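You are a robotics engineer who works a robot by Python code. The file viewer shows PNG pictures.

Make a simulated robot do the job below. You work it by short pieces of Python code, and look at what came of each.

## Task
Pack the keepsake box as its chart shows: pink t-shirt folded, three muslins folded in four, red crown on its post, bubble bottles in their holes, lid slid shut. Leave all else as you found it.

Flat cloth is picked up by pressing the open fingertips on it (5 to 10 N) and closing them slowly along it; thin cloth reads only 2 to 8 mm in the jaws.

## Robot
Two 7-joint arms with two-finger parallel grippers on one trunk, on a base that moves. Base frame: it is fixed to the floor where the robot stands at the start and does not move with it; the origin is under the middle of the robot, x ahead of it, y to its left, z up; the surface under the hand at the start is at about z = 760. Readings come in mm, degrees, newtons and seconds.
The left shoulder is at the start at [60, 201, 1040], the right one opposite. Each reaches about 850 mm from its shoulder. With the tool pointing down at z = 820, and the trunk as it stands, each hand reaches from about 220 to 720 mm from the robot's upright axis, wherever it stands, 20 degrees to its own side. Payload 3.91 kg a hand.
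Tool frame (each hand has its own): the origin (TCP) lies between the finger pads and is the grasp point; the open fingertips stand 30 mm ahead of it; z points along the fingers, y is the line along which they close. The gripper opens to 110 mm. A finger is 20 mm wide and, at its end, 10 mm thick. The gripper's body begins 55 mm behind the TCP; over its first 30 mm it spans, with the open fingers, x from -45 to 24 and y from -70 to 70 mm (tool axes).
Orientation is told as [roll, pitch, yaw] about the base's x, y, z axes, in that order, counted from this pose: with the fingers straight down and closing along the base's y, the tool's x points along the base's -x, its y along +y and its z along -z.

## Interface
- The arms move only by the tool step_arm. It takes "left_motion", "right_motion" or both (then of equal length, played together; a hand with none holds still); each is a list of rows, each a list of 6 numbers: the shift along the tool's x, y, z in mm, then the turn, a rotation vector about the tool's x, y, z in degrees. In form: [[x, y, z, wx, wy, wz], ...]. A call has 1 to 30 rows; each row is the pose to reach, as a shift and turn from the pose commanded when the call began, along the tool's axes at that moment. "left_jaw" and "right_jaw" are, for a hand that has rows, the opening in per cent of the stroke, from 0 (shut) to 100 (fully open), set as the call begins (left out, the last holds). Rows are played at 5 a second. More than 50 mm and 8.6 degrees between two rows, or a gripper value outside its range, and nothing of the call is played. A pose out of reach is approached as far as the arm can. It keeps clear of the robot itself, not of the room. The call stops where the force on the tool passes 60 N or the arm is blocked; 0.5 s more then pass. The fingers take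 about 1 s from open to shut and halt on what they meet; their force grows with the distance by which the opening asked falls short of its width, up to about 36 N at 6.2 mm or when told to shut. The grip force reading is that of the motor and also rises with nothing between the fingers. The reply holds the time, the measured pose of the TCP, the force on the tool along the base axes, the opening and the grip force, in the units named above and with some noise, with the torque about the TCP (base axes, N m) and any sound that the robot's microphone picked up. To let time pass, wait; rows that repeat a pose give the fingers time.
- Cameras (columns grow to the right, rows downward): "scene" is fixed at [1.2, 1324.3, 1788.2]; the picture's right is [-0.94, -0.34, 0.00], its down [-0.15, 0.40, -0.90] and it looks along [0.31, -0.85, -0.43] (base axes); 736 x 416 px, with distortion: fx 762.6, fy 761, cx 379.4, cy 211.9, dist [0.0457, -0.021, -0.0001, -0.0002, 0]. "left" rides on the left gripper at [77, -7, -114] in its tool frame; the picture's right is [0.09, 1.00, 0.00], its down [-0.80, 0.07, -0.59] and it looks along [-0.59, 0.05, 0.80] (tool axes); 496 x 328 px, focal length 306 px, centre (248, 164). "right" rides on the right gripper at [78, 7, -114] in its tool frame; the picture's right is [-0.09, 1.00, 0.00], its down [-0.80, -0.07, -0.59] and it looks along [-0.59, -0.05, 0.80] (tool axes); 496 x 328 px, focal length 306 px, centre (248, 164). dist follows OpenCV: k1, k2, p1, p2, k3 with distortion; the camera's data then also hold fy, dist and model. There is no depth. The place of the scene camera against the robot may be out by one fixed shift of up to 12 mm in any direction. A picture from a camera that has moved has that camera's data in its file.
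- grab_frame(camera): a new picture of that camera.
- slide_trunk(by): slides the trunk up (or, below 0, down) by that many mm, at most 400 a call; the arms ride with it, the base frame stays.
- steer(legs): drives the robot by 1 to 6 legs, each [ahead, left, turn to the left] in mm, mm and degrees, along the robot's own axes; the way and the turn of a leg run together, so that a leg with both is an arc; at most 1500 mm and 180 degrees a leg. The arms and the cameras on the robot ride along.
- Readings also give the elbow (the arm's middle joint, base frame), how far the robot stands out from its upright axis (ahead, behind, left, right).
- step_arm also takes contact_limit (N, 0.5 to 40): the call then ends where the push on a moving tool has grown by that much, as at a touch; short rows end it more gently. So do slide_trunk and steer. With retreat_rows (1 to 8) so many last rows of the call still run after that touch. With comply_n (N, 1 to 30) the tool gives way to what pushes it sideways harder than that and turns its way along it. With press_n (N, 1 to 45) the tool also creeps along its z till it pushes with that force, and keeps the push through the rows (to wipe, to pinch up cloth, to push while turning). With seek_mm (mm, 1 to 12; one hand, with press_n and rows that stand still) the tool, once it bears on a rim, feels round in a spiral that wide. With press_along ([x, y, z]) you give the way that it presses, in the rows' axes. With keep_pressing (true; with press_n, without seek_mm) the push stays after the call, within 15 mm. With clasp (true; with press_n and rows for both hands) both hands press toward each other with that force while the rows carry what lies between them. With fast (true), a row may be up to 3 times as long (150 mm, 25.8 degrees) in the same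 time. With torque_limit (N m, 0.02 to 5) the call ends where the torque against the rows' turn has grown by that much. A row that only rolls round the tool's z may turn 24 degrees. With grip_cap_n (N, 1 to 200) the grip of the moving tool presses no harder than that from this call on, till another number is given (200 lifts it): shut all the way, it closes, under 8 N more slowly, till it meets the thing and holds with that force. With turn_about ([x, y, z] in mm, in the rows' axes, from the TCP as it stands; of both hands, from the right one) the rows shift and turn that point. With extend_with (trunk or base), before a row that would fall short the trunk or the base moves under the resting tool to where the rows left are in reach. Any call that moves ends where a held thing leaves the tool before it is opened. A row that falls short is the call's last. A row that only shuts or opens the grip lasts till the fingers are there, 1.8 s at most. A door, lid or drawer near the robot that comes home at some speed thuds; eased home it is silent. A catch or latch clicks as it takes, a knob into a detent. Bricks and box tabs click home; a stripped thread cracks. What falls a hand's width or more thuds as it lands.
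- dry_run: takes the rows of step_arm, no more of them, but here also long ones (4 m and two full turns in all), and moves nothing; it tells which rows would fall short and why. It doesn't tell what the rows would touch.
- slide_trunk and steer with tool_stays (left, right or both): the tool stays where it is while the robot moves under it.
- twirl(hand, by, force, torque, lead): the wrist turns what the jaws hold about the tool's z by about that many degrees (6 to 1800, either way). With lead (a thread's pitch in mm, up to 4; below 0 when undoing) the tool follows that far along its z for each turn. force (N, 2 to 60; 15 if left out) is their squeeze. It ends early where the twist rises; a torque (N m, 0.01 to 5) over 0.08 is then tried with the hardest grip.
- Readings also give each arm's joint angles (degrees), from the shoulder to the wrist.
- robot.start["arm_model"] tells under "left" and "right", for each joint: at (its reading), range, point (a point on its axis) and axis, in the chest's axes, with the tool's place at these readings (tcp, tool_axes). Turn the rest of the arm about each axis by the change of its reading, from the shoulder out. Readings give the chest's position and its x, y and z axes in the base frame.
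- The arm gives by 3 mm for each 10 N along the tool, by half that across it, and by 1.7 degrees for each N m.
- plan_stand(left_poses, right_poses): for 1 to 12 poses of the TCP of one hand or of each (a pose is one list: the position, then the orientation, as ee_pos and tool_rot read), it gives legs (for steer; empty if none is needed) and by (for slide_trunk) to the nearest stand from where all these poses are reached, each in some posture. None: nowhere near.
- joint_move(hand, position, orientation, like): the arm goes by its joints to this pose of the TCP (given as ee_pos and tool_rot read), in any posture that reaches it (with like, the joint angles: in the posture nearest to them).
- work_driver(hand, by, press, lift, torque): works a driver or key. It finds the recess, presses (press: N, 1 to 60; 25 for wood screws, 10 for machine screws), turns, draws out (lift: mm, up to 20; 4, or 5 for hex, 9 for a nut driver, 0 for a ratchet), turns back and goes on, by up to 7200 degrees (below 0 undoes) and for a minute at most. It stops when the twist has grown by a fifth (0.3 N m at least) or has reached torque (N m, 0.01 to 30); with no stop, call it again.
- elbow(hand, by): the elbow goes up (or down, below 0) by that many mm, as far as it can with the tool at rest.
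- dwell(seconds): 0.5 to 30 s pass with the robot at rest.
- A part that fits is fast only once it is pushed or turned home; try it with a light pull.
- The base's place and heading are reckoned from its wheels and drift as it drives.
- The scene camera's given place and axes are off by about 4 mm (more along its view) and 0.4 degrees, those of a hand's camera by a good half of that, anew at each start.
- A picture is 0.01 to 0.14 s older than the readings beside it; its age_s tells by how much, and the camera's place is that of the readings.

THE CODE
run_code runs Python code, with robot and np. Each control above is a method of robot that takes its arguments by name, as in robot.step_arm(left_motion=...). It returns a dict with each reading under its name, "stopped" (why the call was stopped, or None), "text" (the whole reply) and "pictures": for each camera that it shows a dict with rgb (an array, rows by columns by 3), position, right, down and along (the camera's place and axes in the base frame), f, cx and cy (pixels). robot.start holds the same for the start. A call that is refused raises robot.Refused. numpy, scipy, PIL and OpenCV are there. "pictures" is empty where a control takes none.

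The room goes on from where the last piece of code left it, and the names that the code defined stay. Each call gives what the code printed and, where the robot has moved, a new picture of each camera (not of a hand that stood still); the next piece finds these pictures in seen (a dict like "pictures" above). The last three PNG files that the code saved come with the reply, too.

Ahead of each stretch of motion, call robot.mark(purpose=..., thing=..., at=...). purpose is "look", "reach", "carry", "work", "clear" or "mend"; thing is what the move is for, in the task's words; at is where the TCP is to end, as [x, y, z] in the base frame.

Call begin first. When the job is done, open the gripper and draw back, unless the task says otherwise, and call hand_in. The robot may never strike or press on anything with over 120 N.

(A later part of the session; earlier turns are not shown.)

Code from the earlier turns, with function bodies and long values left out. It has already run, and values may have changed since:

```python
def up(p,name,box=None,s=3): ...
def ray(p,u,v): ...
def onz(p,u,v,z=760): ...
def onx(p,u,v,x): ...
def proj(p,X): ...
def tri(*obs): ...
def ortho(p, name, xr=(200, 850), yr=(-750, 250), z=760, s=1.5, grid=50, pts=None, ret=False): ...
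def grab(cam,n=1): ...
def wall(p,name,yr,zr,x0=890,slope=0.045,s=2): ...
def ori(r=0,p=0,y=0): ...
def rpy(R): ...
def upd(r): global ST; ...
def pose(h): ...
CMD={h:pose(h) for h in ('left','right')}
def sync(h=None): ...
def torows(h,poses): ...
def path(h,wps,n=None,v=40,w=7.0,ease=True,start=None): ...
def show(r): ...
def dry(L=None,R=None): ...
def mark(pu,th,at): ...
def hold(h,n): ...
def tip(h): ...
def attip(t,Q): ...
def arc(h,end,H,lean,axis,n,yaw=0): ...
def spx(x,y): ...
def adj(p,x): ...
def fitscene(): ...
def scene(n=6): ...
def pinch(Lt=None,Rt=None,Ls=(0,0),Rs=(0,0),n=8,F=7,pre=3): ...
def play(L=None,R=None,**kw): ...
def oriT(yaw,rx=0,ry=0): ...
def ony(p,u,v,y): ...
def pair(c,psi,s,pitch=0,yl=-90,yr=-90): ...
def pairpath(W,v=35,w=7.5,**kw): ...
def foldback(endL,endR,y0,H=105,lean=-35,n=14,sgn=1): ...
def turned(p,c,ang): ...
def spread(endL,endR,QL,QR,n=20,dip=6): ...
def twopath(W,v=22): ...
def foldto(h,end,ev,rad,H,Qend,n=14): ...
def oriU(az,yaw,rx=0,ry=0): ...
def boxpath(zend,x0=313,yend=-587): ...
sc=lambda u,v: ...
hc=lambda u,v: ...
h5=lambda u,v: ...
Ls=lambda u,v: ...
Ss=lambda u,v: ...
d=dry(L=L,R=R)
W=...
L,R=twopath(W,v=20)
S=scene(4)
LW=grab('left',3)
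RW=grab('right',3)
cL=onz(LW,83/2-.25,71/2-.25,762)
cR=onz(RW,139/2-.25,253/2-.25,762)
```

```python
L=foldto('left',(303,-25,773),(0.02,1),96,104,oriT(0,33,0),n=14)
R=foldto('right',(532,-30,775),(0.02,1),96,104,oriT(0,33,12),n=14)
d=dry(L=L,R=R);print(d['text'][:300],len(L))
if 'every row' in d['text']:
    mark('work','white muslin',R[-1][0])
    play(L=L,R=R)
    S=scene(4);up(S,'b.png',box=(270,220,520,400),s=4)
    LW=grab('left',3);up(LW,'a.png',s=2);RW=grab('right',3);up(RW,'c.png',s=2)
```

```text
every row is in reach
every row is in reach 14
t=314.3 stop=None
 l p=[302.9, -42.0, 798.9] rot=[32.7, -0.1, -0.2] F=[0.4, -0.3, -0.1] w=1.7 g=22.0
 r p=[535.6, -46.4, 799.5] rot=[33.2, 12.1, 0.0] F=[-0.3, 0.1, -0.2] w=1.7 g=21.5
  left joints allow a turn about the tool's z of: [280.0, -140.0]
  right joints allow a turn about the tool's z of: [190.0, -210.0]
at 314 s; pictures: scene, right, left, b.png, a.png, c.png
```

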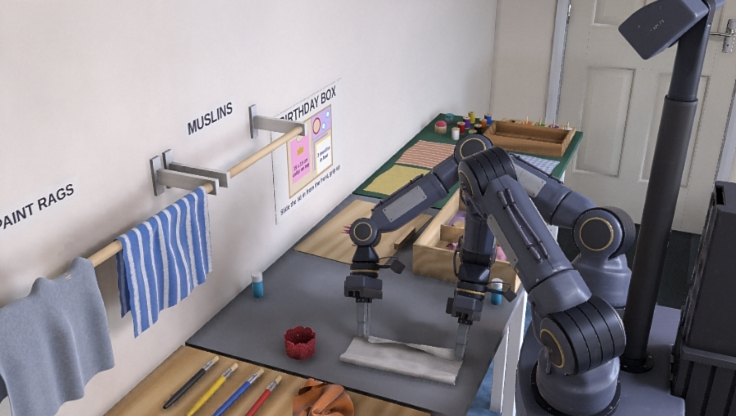

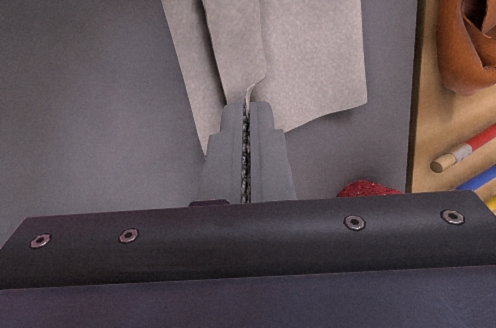

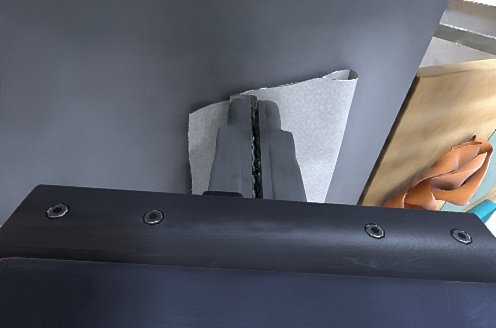

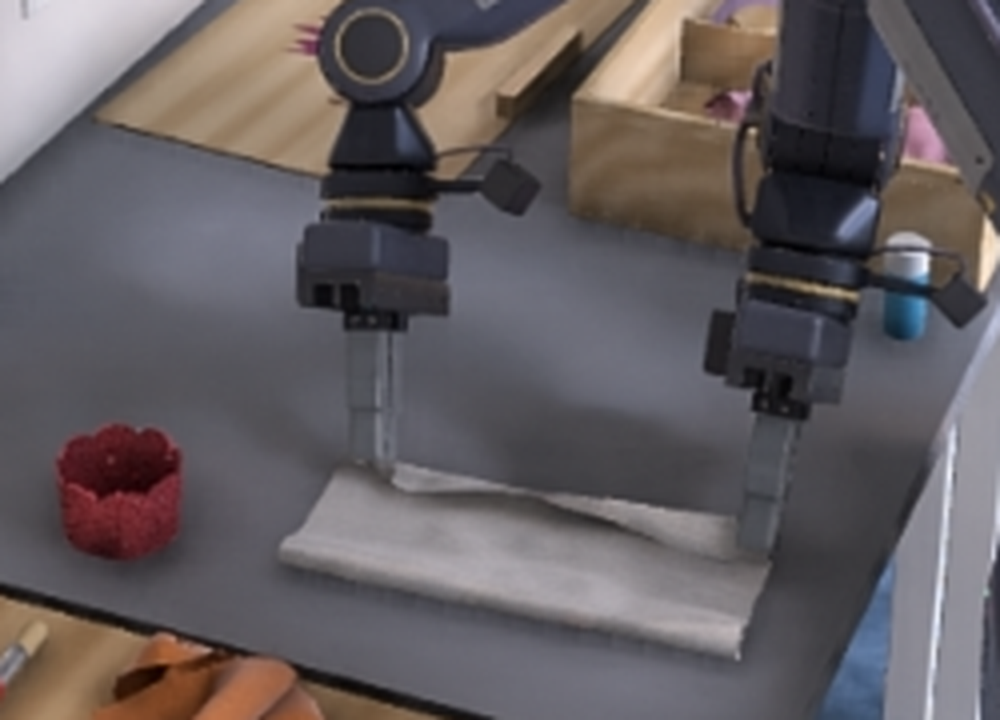

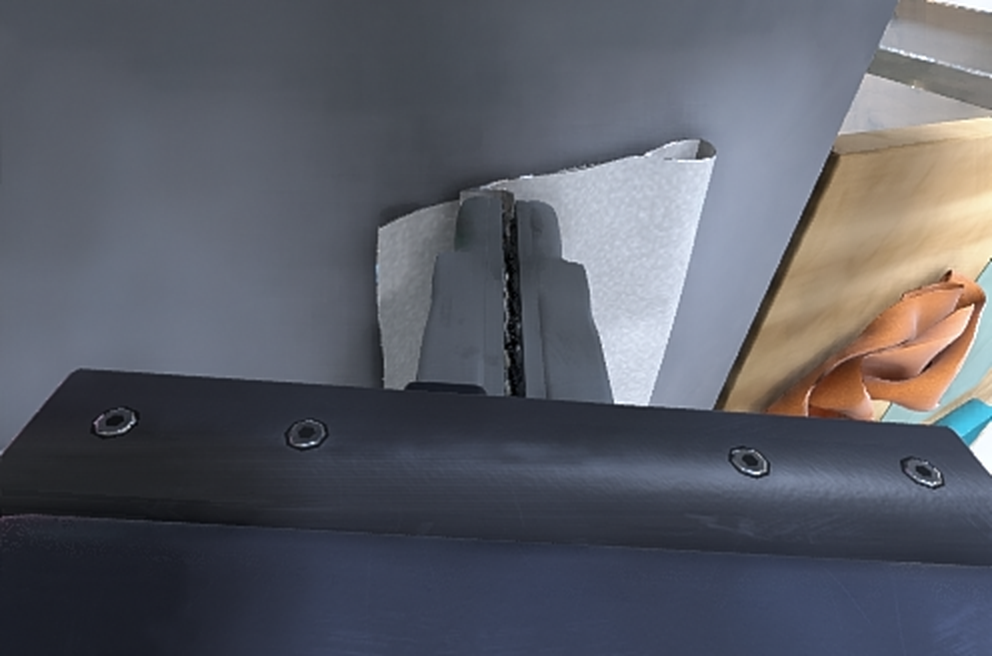

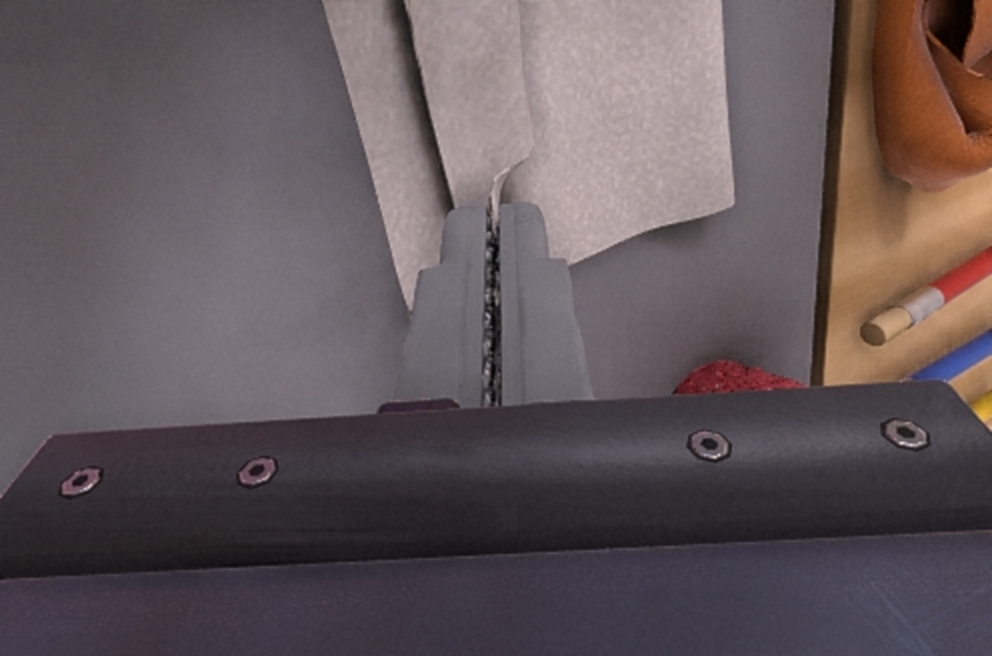

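```python
print('L free',onz(LW,380/2,228/2,762),'fold',onz(LW,715/2,155/2,768),onz(LW,652/2,403/2,770))
print('R free',onz(RW,411/2,318/2,762),'fold',onz(RW,735/2,205/2,768),onz(RW,722/2,0,770))
print('curl',onz(RW,455/2,205/2,768),onz(RW,408/2,0,768),onz(RW,520/2,0,778),onz(RW,530/2,152/2,778))
print('Lbulge',onz(LW,460/2,192/2,766))
up(LW,'a.png',box=(170,50,380,150),s=6);up(S,'b.png',box=(335,325,470,390),s=9);up(RW,'c.png',box=(150,0,380,170),s=5)
```

```text
L free [298.7 -53.4 762. ] fold [293.3  63.3 768. ] [407.6  70.2 770. ]
R free [546.1 -55.6 762. ] fold [552.5  69.3 768. ] [486.4  64.1 770. ]
curl [518.7 -37.3 768. ] [470.4 -36.9 768. ] [475.4 -13.4 778. ] [509.6 -18.  778. ]
Lbulge [290.8 -33.  766. ]
at 314 s; pictures: a.png, b.png, c.png
```

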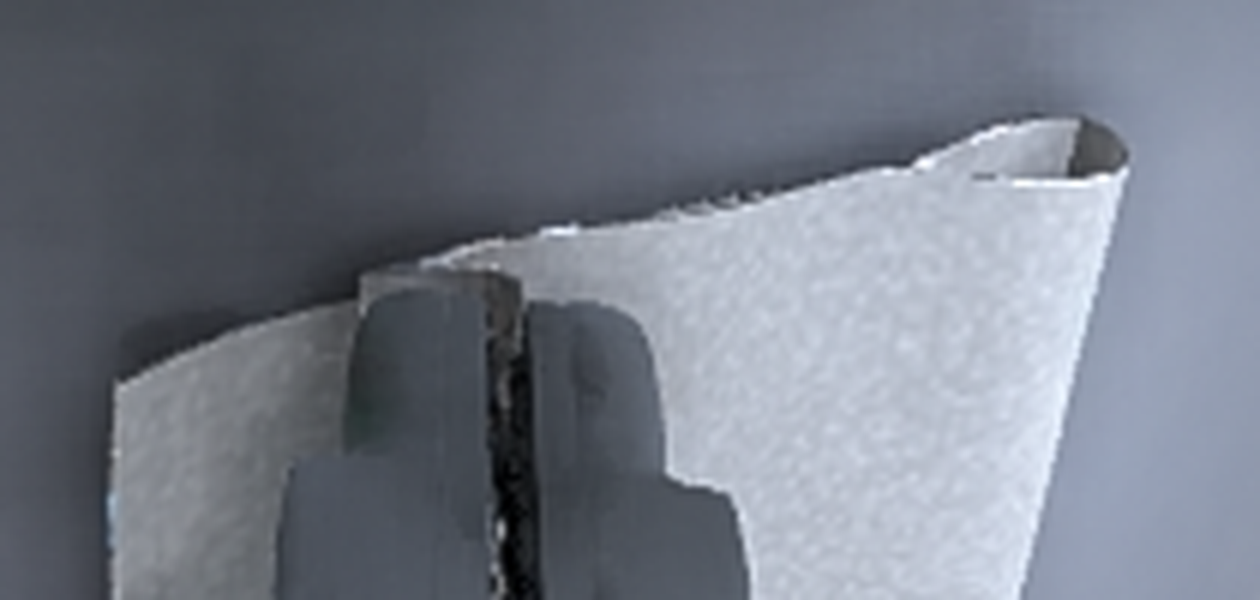

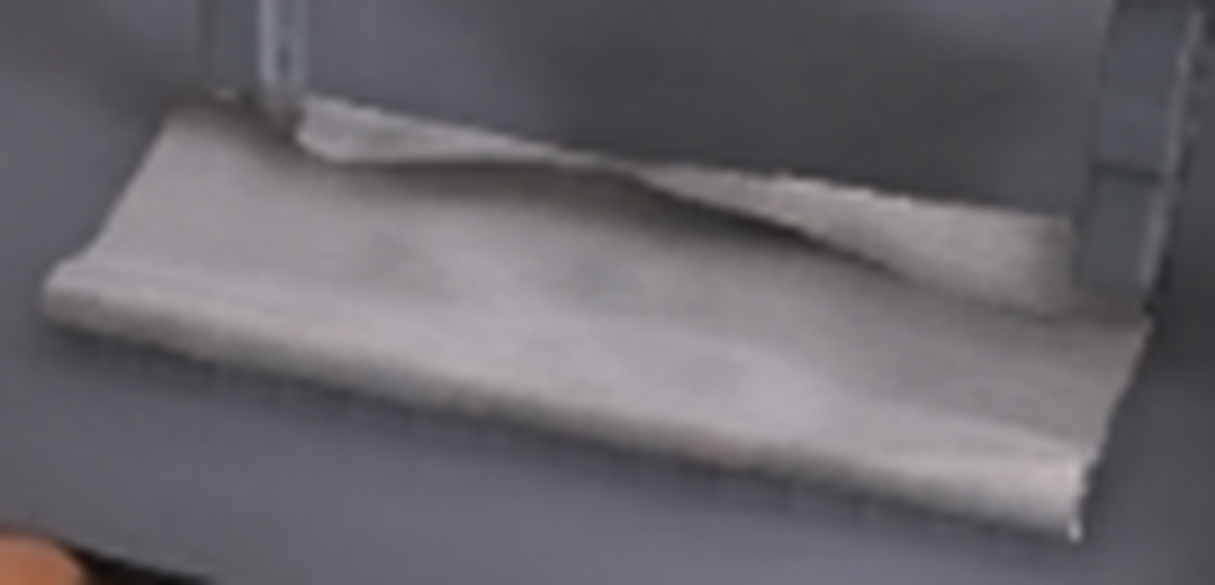

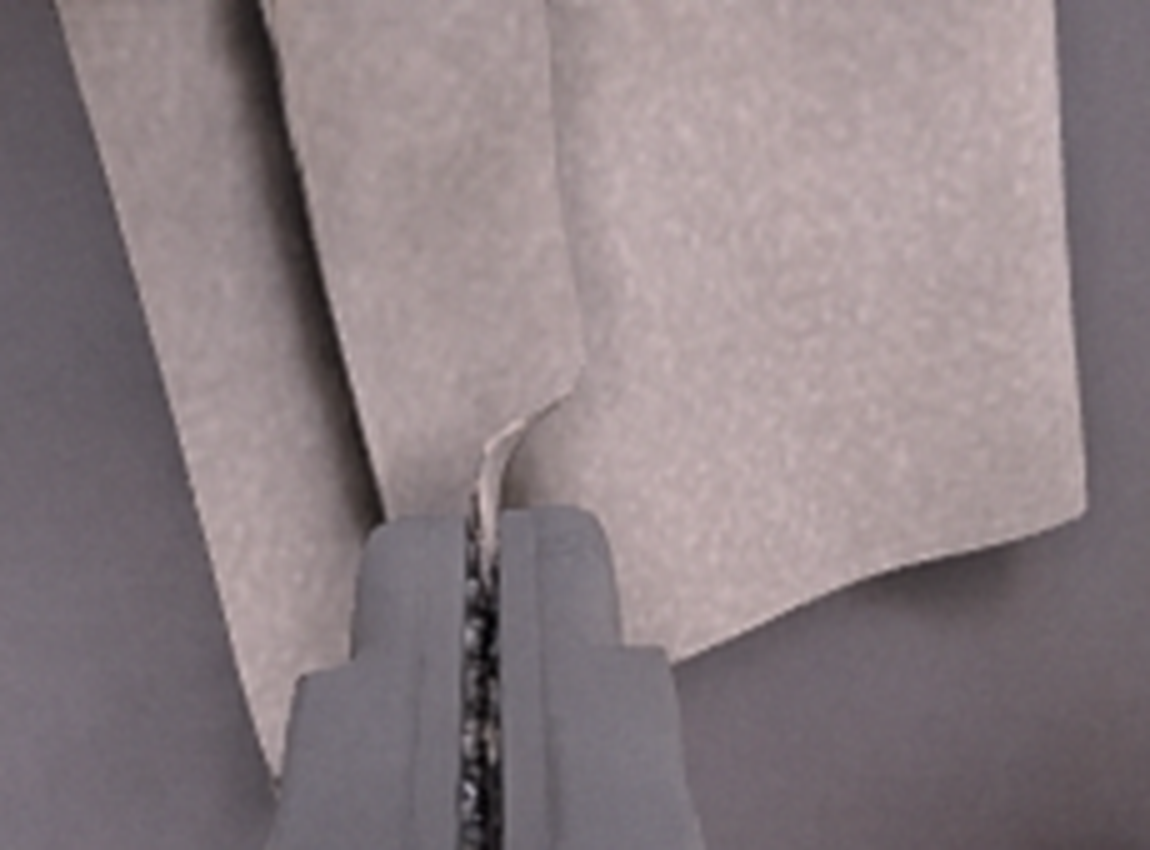

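```python
L=path('left',[attip((303,-39,775),oriT(0,38,0))],n=3);R=path('right',[attip((534,-48,777),oriT(0,38,12))],n=3)
mark('work','white muslin',R[-1][0])
play(L=L,R=R)
S=scene(4);LW=grab('left',3);RW=grab('right',3)
up(LW,'a.png',box=(170,50,380,150),s=6);up(S,'b.png',box=(335,320,470,390),s=9);up(RW,'c.png',box=(150,0,400,170),s=5)
```

```text
t=315.4 stop=None
 l p=[302.8, -58.0, 800.1] rot=[38.0, -0.1, -0.2] F=[0.6, 0.1, 0.0] w=1.7 g=21.8
 r p=[538.0, -66.0, 800.5] rot=[37.9, 12.0, 0.1] F=[-0.6, 0.1, -0.2] w=1.7 g=21.5
  left joints allow a turn about the tool's z of: [270.0, -130.0]
  right joints allow a turn about the tool's z of: [200.0, -210.0]
at 315 s; pictures: scene, right, left, a.png, b.png, c.png
```

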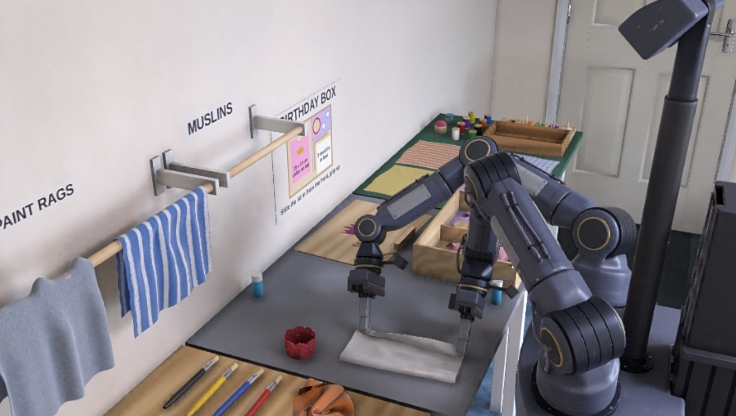

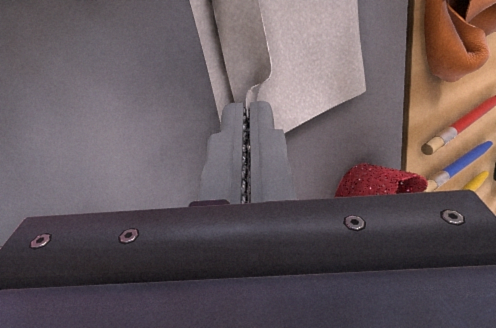

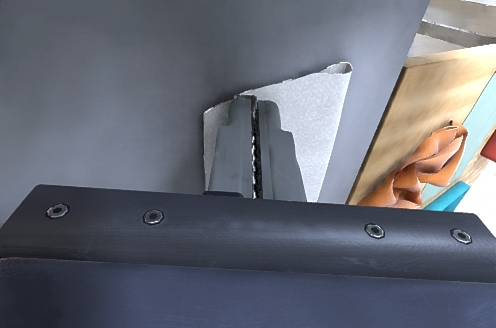

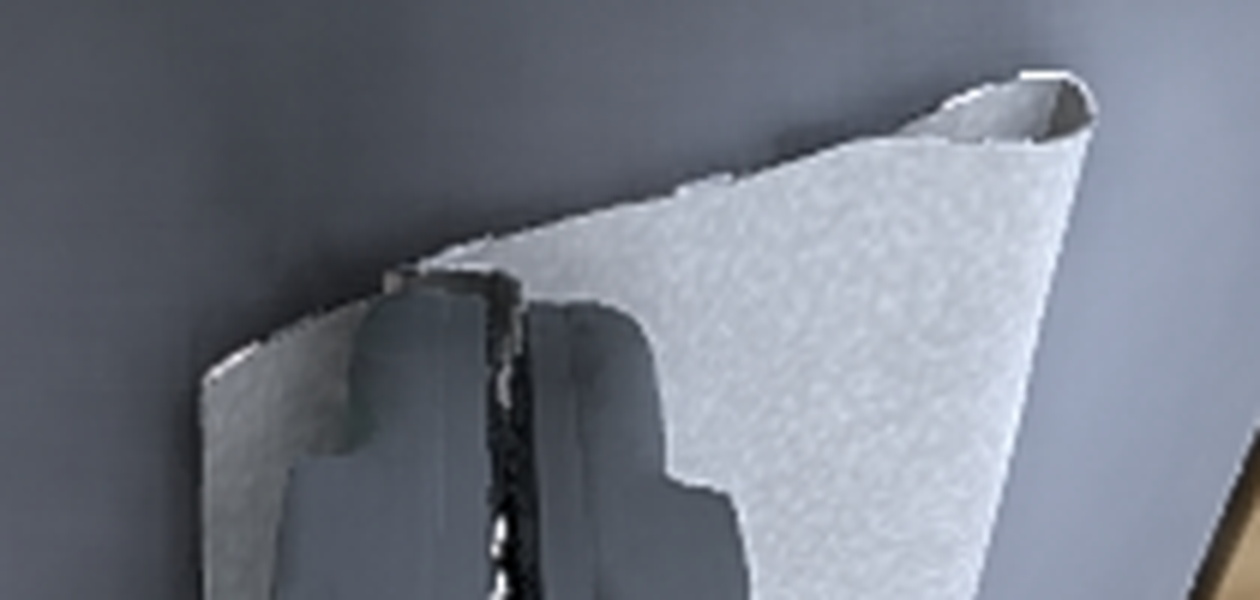

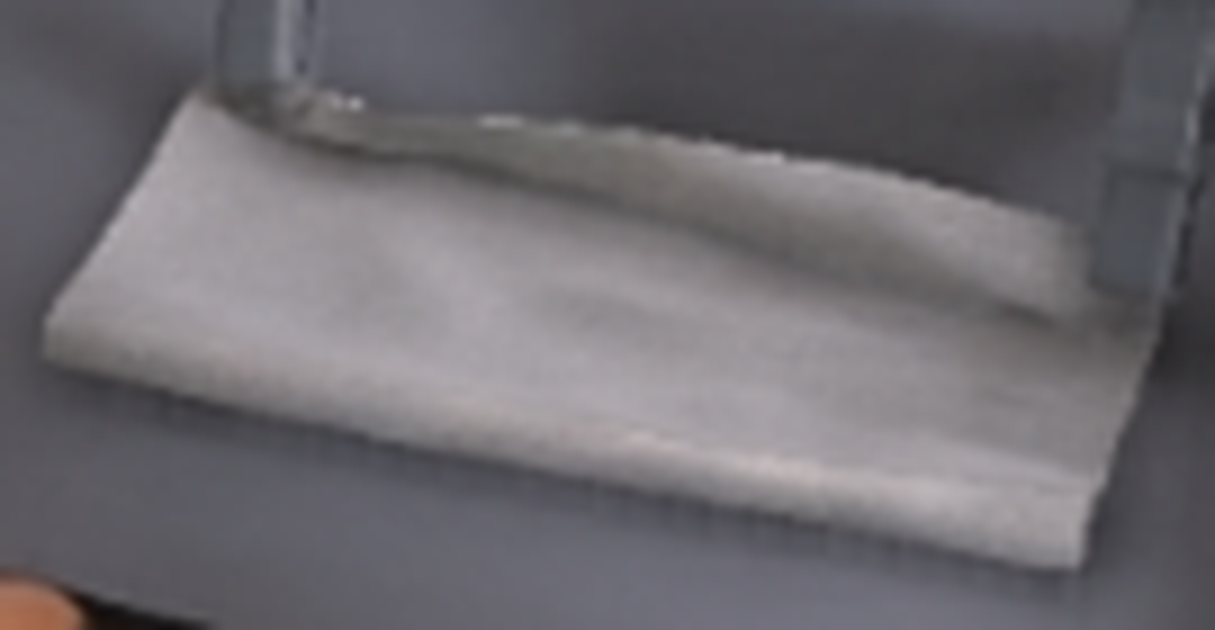

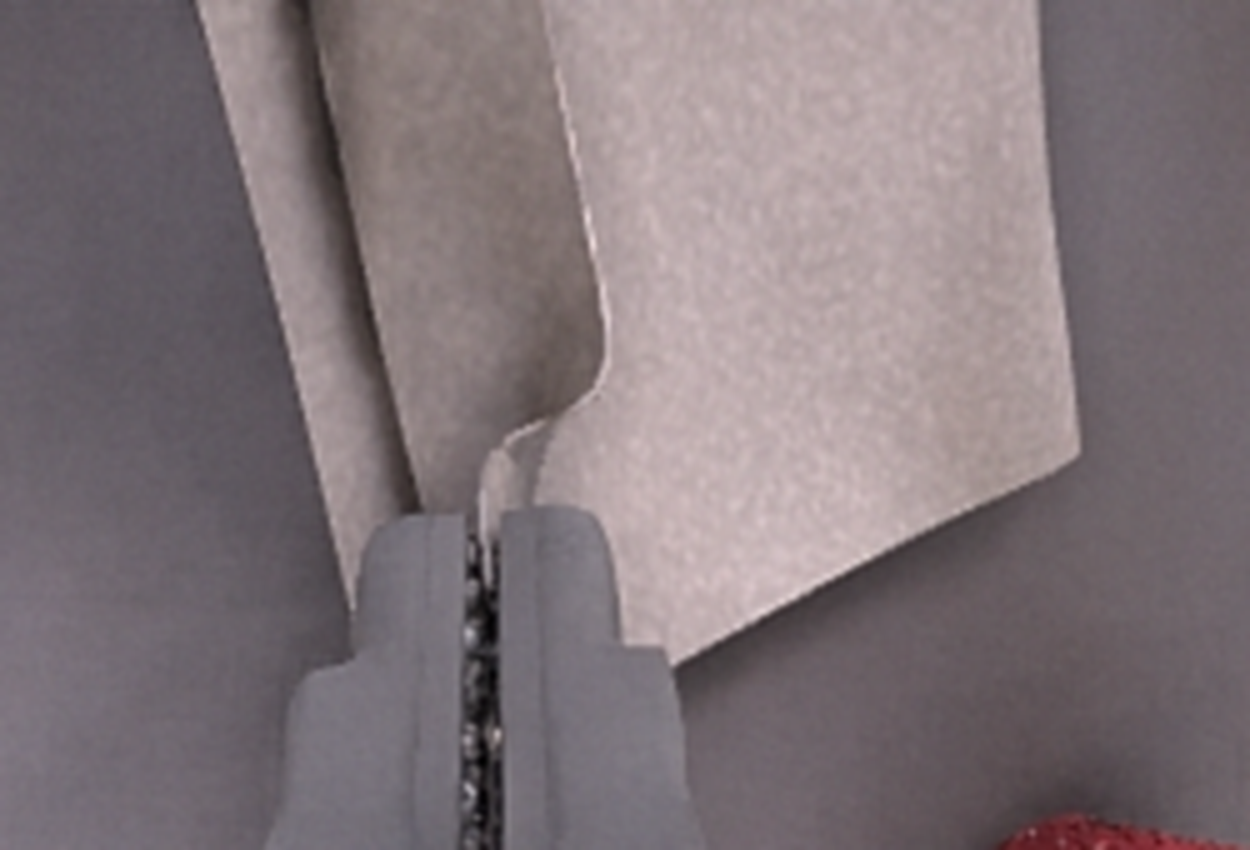

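```python
print('L free',onz(LW,170+203/6,50+380/6,762),'fold',onz(LW,170+1097/6,50+120/6,768))
print('R fold',onz(RW,150+1081/5,455/5,770),'bend',onz(RW,150+420/5,510/5,770),onz(RW,150+315/5,0,770))
QL=CMD['left'][1];QR=CMD['right'][1]
L=hold('left',2)+path('left',[attip((303,-62,775),QL),attip((303,-85,812),QL)],n=6)
R=hold('right',2)+path('right',[attip((534,-71,777),QR),attip((530,-94,814),QR)],n=6)
mark('clear','white muslin',R[-1][0])
play(L=L,R=R,lj=13,rj=13)
S=scene(4);LW=grab('left',3);RW=grab('right',3)
up(LW,'a.png',s=2);up(S,'b.png',box=(335,320,470,390),s=9);up(RW,'c.png',s=2)
```

```text
L free [300.3 -57.8 762. ] fold [293.3  59.5 768. ]
R fold [552.5  62.9 770. ] bend [522.2 -50.2 770. ] [473.6 -48.2 770. ]
t=318.4 stop=None
 l p=[302.4, -104.5, 836.6] rot=[38.0, -0.2, -0.2] F=[0.3, -0.3, -0.3] w=15.0 g=0.1
 r p=[533.4, -111.7, 837.1] rot=[37.9, 11.9, 0.1] F=[-0.2, 0.1, -0.3] w=14.6 g=0.0
  left joints allow a turn about the tool's z of: [270.0, -130.0]
  right joints allow a turn about the tool's z of: [200.0, -210.0]
at 318 s; pictures: scene, right, left, a.png, b.png, c.png
```

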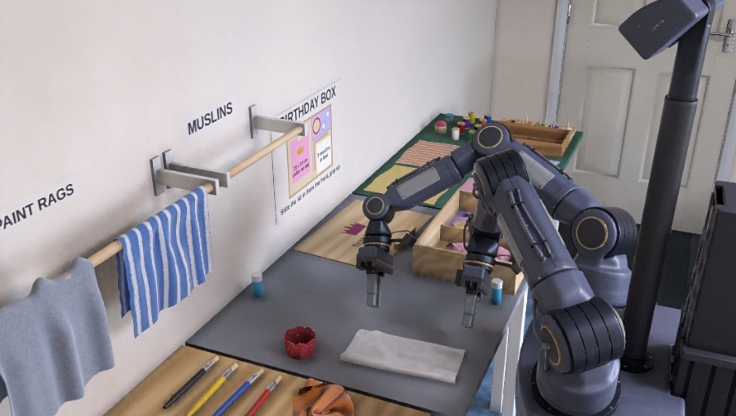

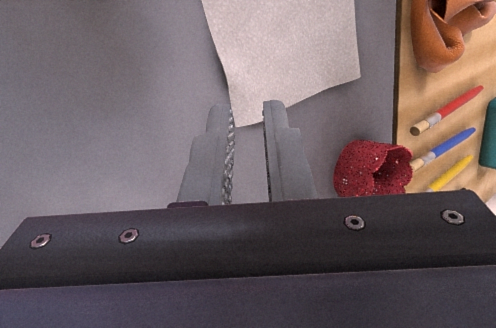

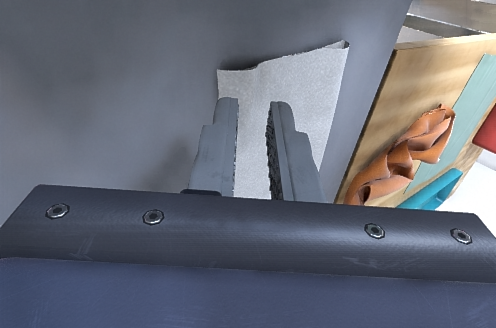

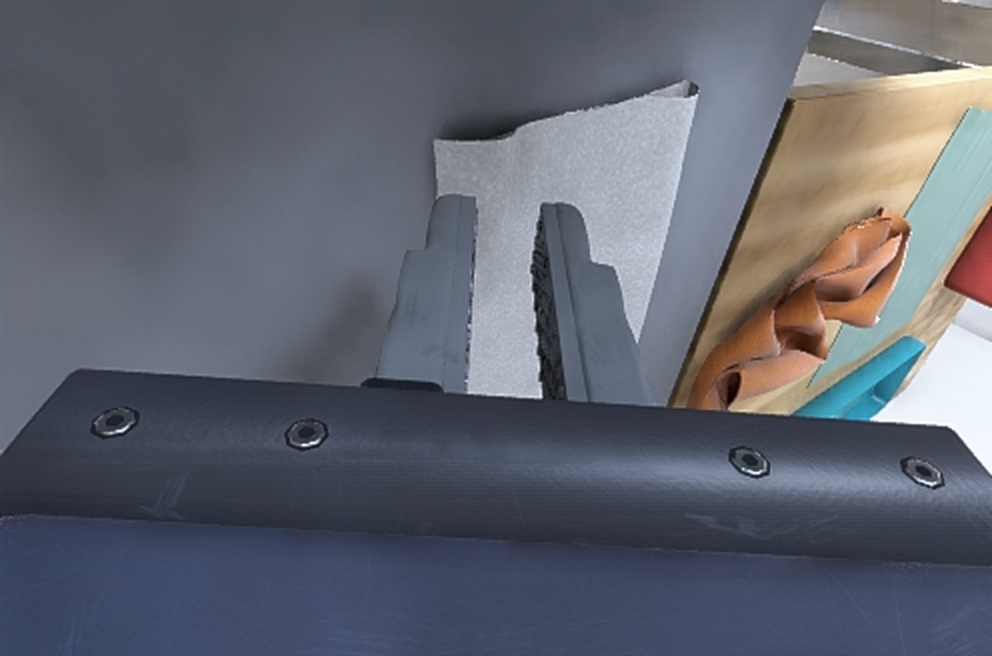

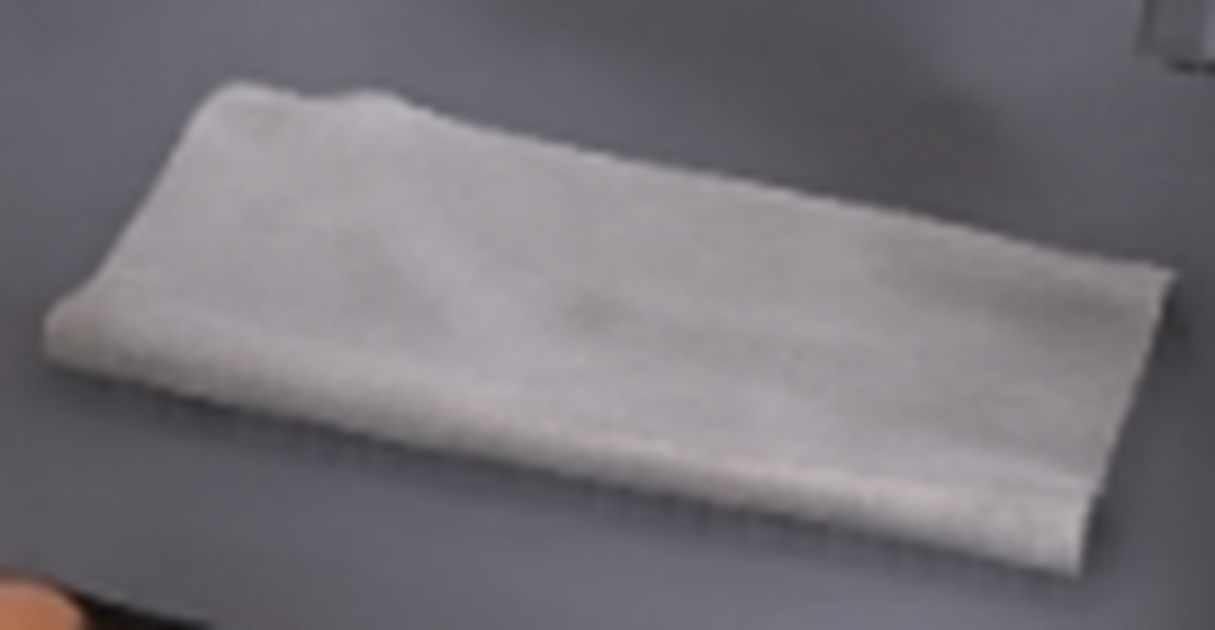

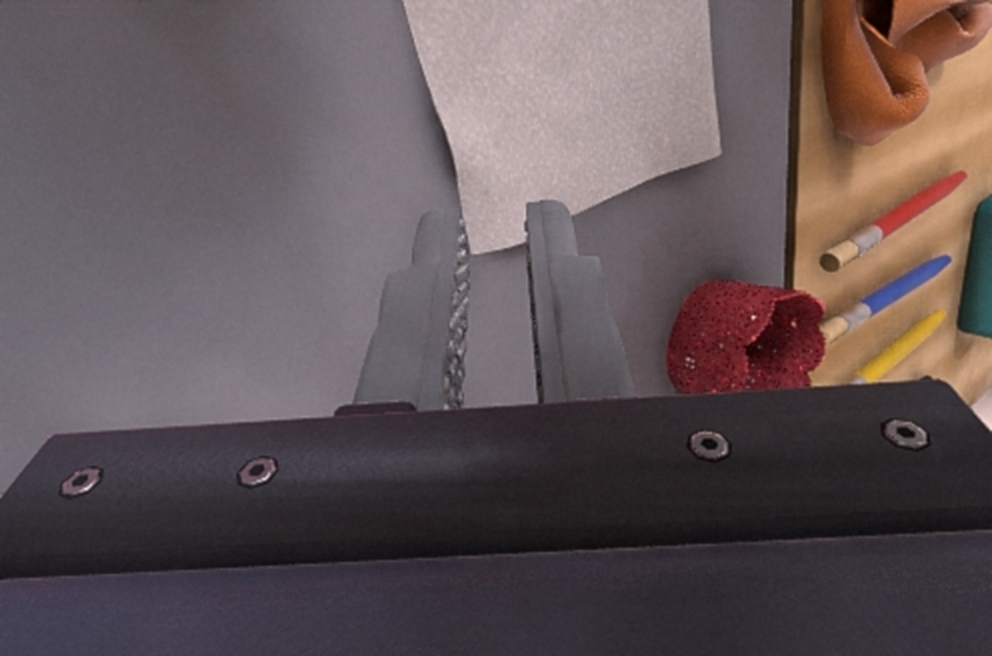

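```python
RCR2=RW
sb=lambda u,v:(S,u/9+335-.44,v/9+320-.44)
print('near free',tri((LW,434/2-.25,139/2-.25),sb(1178,272)))
print('near fold',tri((LW,698/2-.25,90/2-.25),sb(1082,560)))
print('far free',tri((RW,470/2-.25,254/2-.25),sb(228,82)), onz(RW,470/2-.25,254/2-.25,764))
print('far fold',tri((RW,721/2-.25,153/2-.25),sb(45,335)))
print(onz(LW,520/2,127/2,763),onz(LW,600/2,106/2,763),onz(RW,403/2,0,764),onz(RW,575/2,215/2,764))
ortho(S,'a.png',xr=(250,600),yr=(-130,130),z=765,s=3,grid=20)
up(LW,'b.png',box=(200,25,370,110),s=7)
```

```text
near free (array([295.7, -70.7, 759.5]), [0.7, 0.7])
near fold (array([289.5,  56.7, 767. ]), [1.1, 1.1])
far free (array([550.9, -70.9, 757.5]), [0.9, 0.9]) [547.4 -74.9 764. ]
far fold (array([550. ,  61.1, 769.6]), [1.0, 1.0])
[294.7 -37.2 763. ] [292.2   2.3 763. ] [465.7 -75.9 764. ] [551.1 -23.9 764. ]
at 318 s; pictures: a.png, b.png
```

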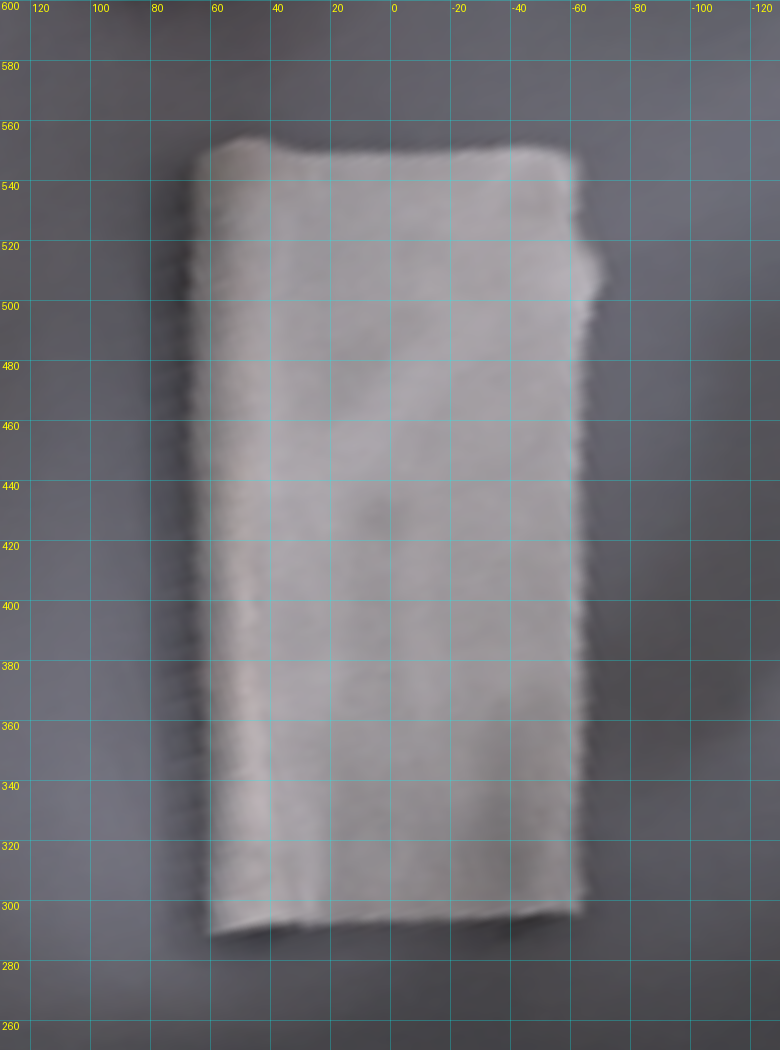

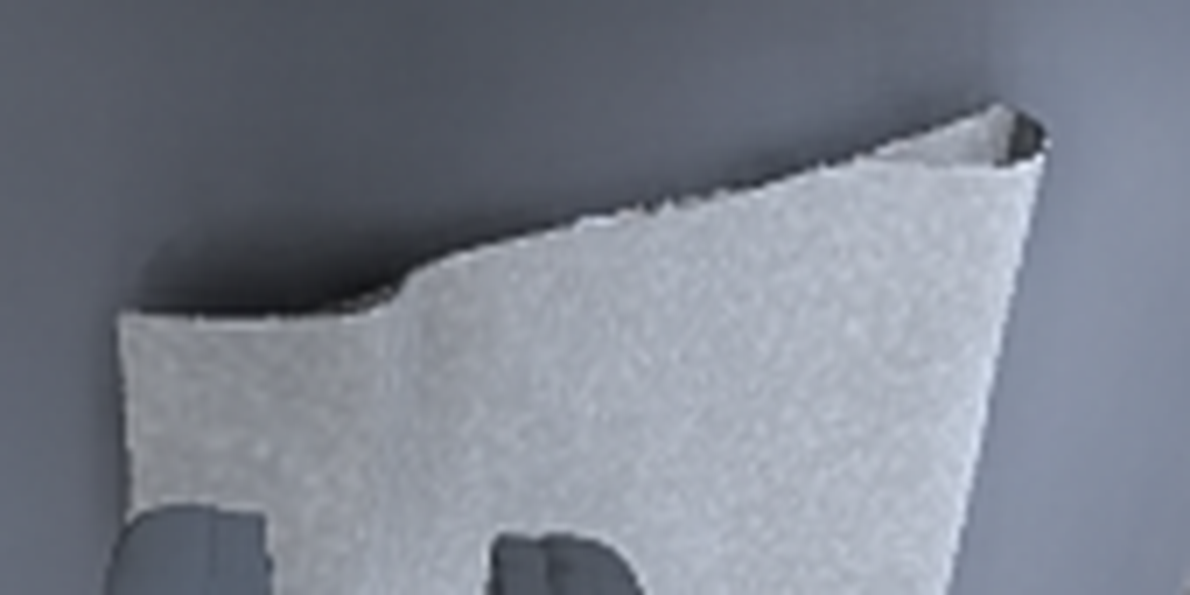

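```python
az=1
QL=oriU(az,-90,-5);QR=oriU(az,90,5)
tL=np.array([318.5,45,785]);tR=np.array([323,-44,785])
L=path('left',[attip((305,20,835),oriT(-45,8)),attip((314,52,815),QL),attip(tL,QL)],n=13)
L=L+[L[-1]]*3
R=path('right',[attip((450,-115,850),oriT(45,18,4)),attip((345,-70,830),QR),attip(tR,QR)],n=16)
d=dry(L=L,R=R);print(d['text'][:400])
def steps(h,P):
    q=[CMD[h]]+P
    return max(np.linalg.norm(q[i+1][0]-q[i][0]) for i in range(len(P))),max(np.degrees((q[i][1].inv()*q[i+1][1]).magnitude()) for i in range(len(P)))
print(steps('left',L),steps('right',R))
print([round(float(np.linalg.norm((a[0]-a[1].apply([0,0,100]))-(b[0]-b[1].apply([0,0,100]))))) for a,b in zip(L,R)])
```

```text
every row is in reach
every row is in reach
(np.float64(24.971043439353014), np.float64(8.739865203773595)) (np.float64(37.37638482556961), np.float64(7.429399642882698))
[245, 239, 234, 231, 229, 230, 230, 224, 214, 203, 194, 183, 165, 150, 123, 112]
at 318 s; pictures: scene
```

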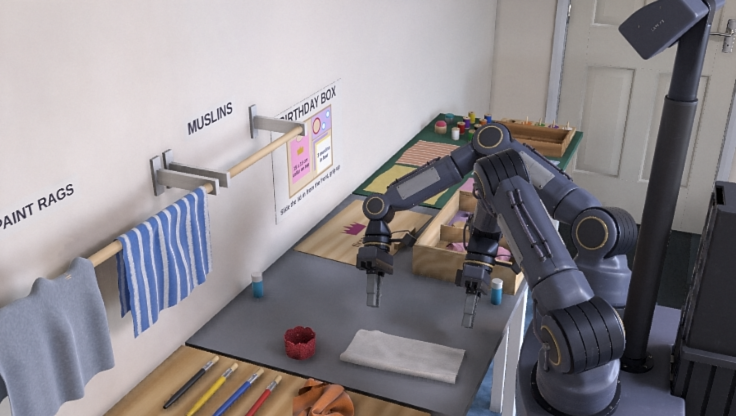

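```python
L=path('left',[attip((305,20,835),oriT(-45,8)),attip((314,52,815),QL),attip(tL,QL)],n=15)
L=L+[L[-1]]*1
print(steps('left',L))
mark('reach','white muslin near end',R[-1][0])
play(L=L,R=R,lj=32,rj=32)
LW=grab('left',3);RW=grab('right',3)
up(LW,'a.png',s=2);up(RW,'c.png',s=2)
ortho(LW,'b.png',xr=(260,400),yr=(-80,80),z=763,s=5,grid=10)
```

```text
(np.float64(21.403751519445407), np.float64(7.491313031805937))
t=322.7 stop=None
 l p=[318.6, 46.4, 816.0] rot=[0.2, -5.1, -89.3] F=[0.1, 0.1, -0.1] w=34.7 g=0.2
 r p=[322.6, -46.4, 815.6] rot=[-0.1, -4.9, 90.9] F=[-0.3, 0.0, -0.4] w=35.7 g=0.1
  left joints allow a turn about the tool's z of: [160.0, -150.0]
  right joints allow a turn about the tool's z of: [150.0, -160.0]
at 323 s; pictures: scene, right, left, a.png, c.png, b.png
```

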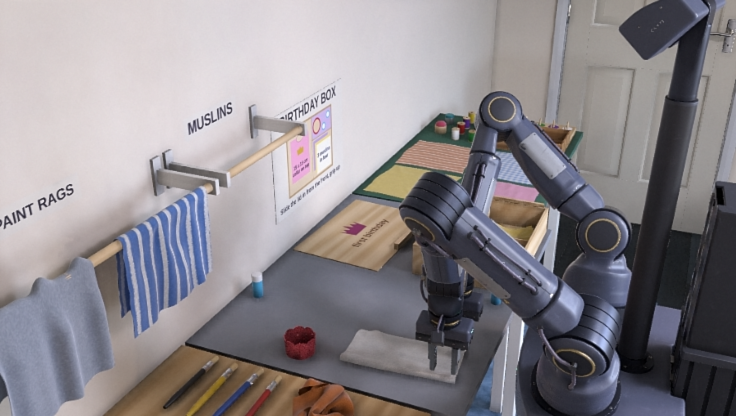

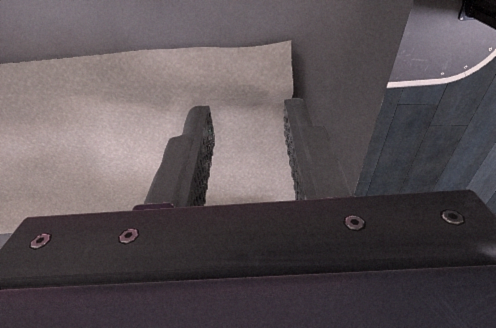

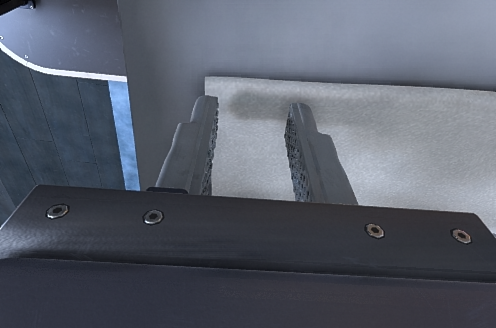

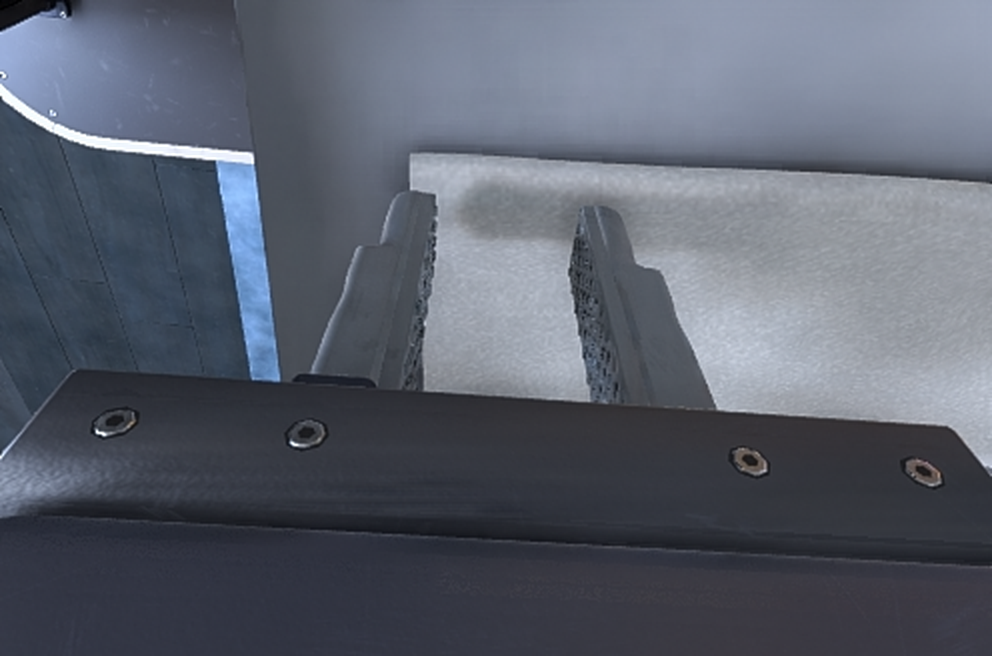

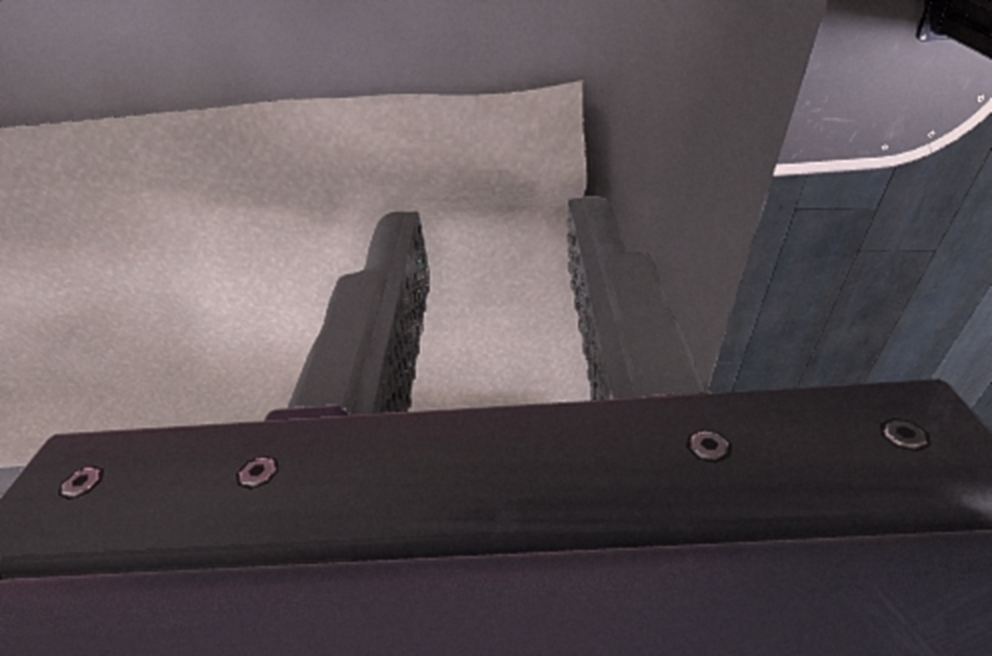

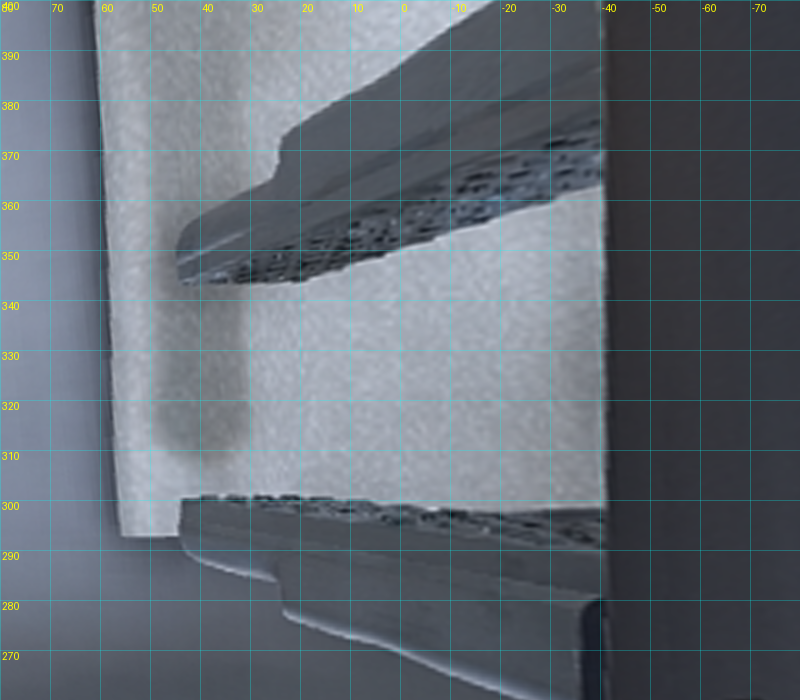

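```python
tL=np.array([320.5,45,767]);tR=np.array([325.5,-44,767])
mark('reach','white muslin near end',attip(tR,QR)[0])
play(L=path('left',[attip(tL,QL)],n=3),R=path('right',[attip(tR,QR)],n=3),quiet=True)
play(L=hold('left',4),R=hold('right',4),press_n=9)
print(tip('left'),tip('right'))
```

```text
t=324.8 stop=None
 l p=[321.1, 45.7, 791.8] rot=[0.1, -5.0, -89.4] F=[1.4, 1.1, 9.3] w=34.7 g=0.0
 r p=[324.9, -45.2, 792.3] rot=[-0.2, -4.8, 90.9] F=[0.4, -1.9, 12.4] w=35.7 g=0.0
  left_mean force: [0.36, 0.27, 2.98]
  right_mean force: [-0.15, -0.56, 3.83]
  left joints allow a turn about the tool's z of: [160.0, -150.0]
  right joints allow a turn about the tool's z of: [150.0, -160.0]
[321.2  43.1 761.9] [325.  -42.7 762.4]
at 325 s; pictures: scene, right, left
```

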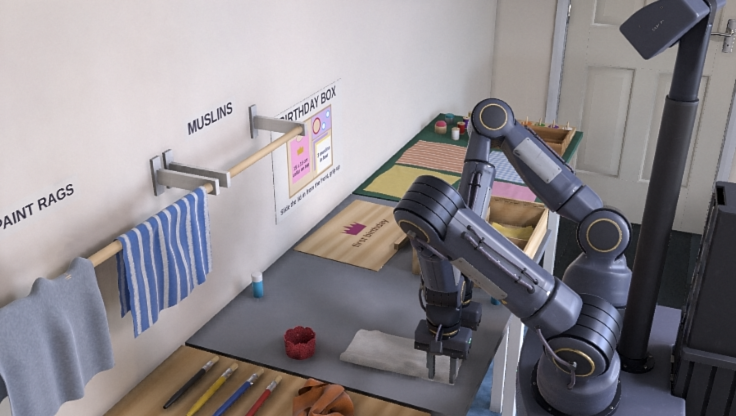

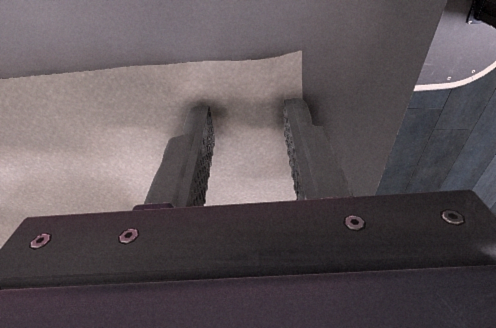

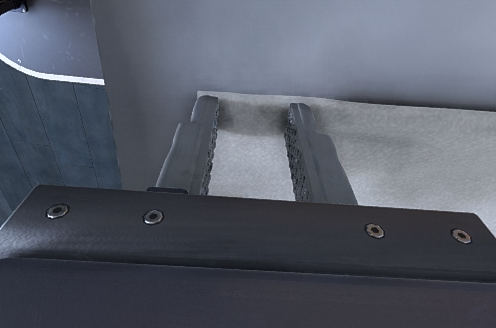

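```python
sh=np.array([13,0.2,0])
L=path('left',[(CMD['left'][0]+sh,None)],n=12,ease=False);R=path('right',[(CMD['right'][0]+sh,None)],n=12,ease=False)
L+=[L[-1]]*4;R+=[R[-1]]*4
play(L=L,R=R,lj=0,rj=0,press_n=9,grip_cap_n=7)
LW=grab('left',3);RW=grab('right',3)
up(LW,'a.png',box=(130,40,380,210),s=4);up(RW,'c.png',box=(130,20,380,210),s=4)
print(tip('left'),tip('right'))
```

```text
t=328.1 stop=None
 l p=[333.5, 45.6, 791.7] rot=[-0.1, -5.0, -89.5] F=[-1.7, 0.2, 10.9] w=3.7 g=7.9
 r p=[337.2, -44.4, 792.4] rot=[0.0, -4.9, 90.9] F=[-1.6, 0.6, 7.4] w=2.0 g=8.7
  left_mean force: [-1.51, -0.32, 9.22]
  right_mean force: [-2.31, 0.1, 9.22]
  left joints allow a turn about the tool's z of: [160.0, -150.0]
  right joints allow a turn about the tool's z of: [150.0, -160.0]
[333.5  43.  761.8] [337.2 -41.8 762.5]
at 328 s; pictures: scene, right, left, a.png, c.png
```

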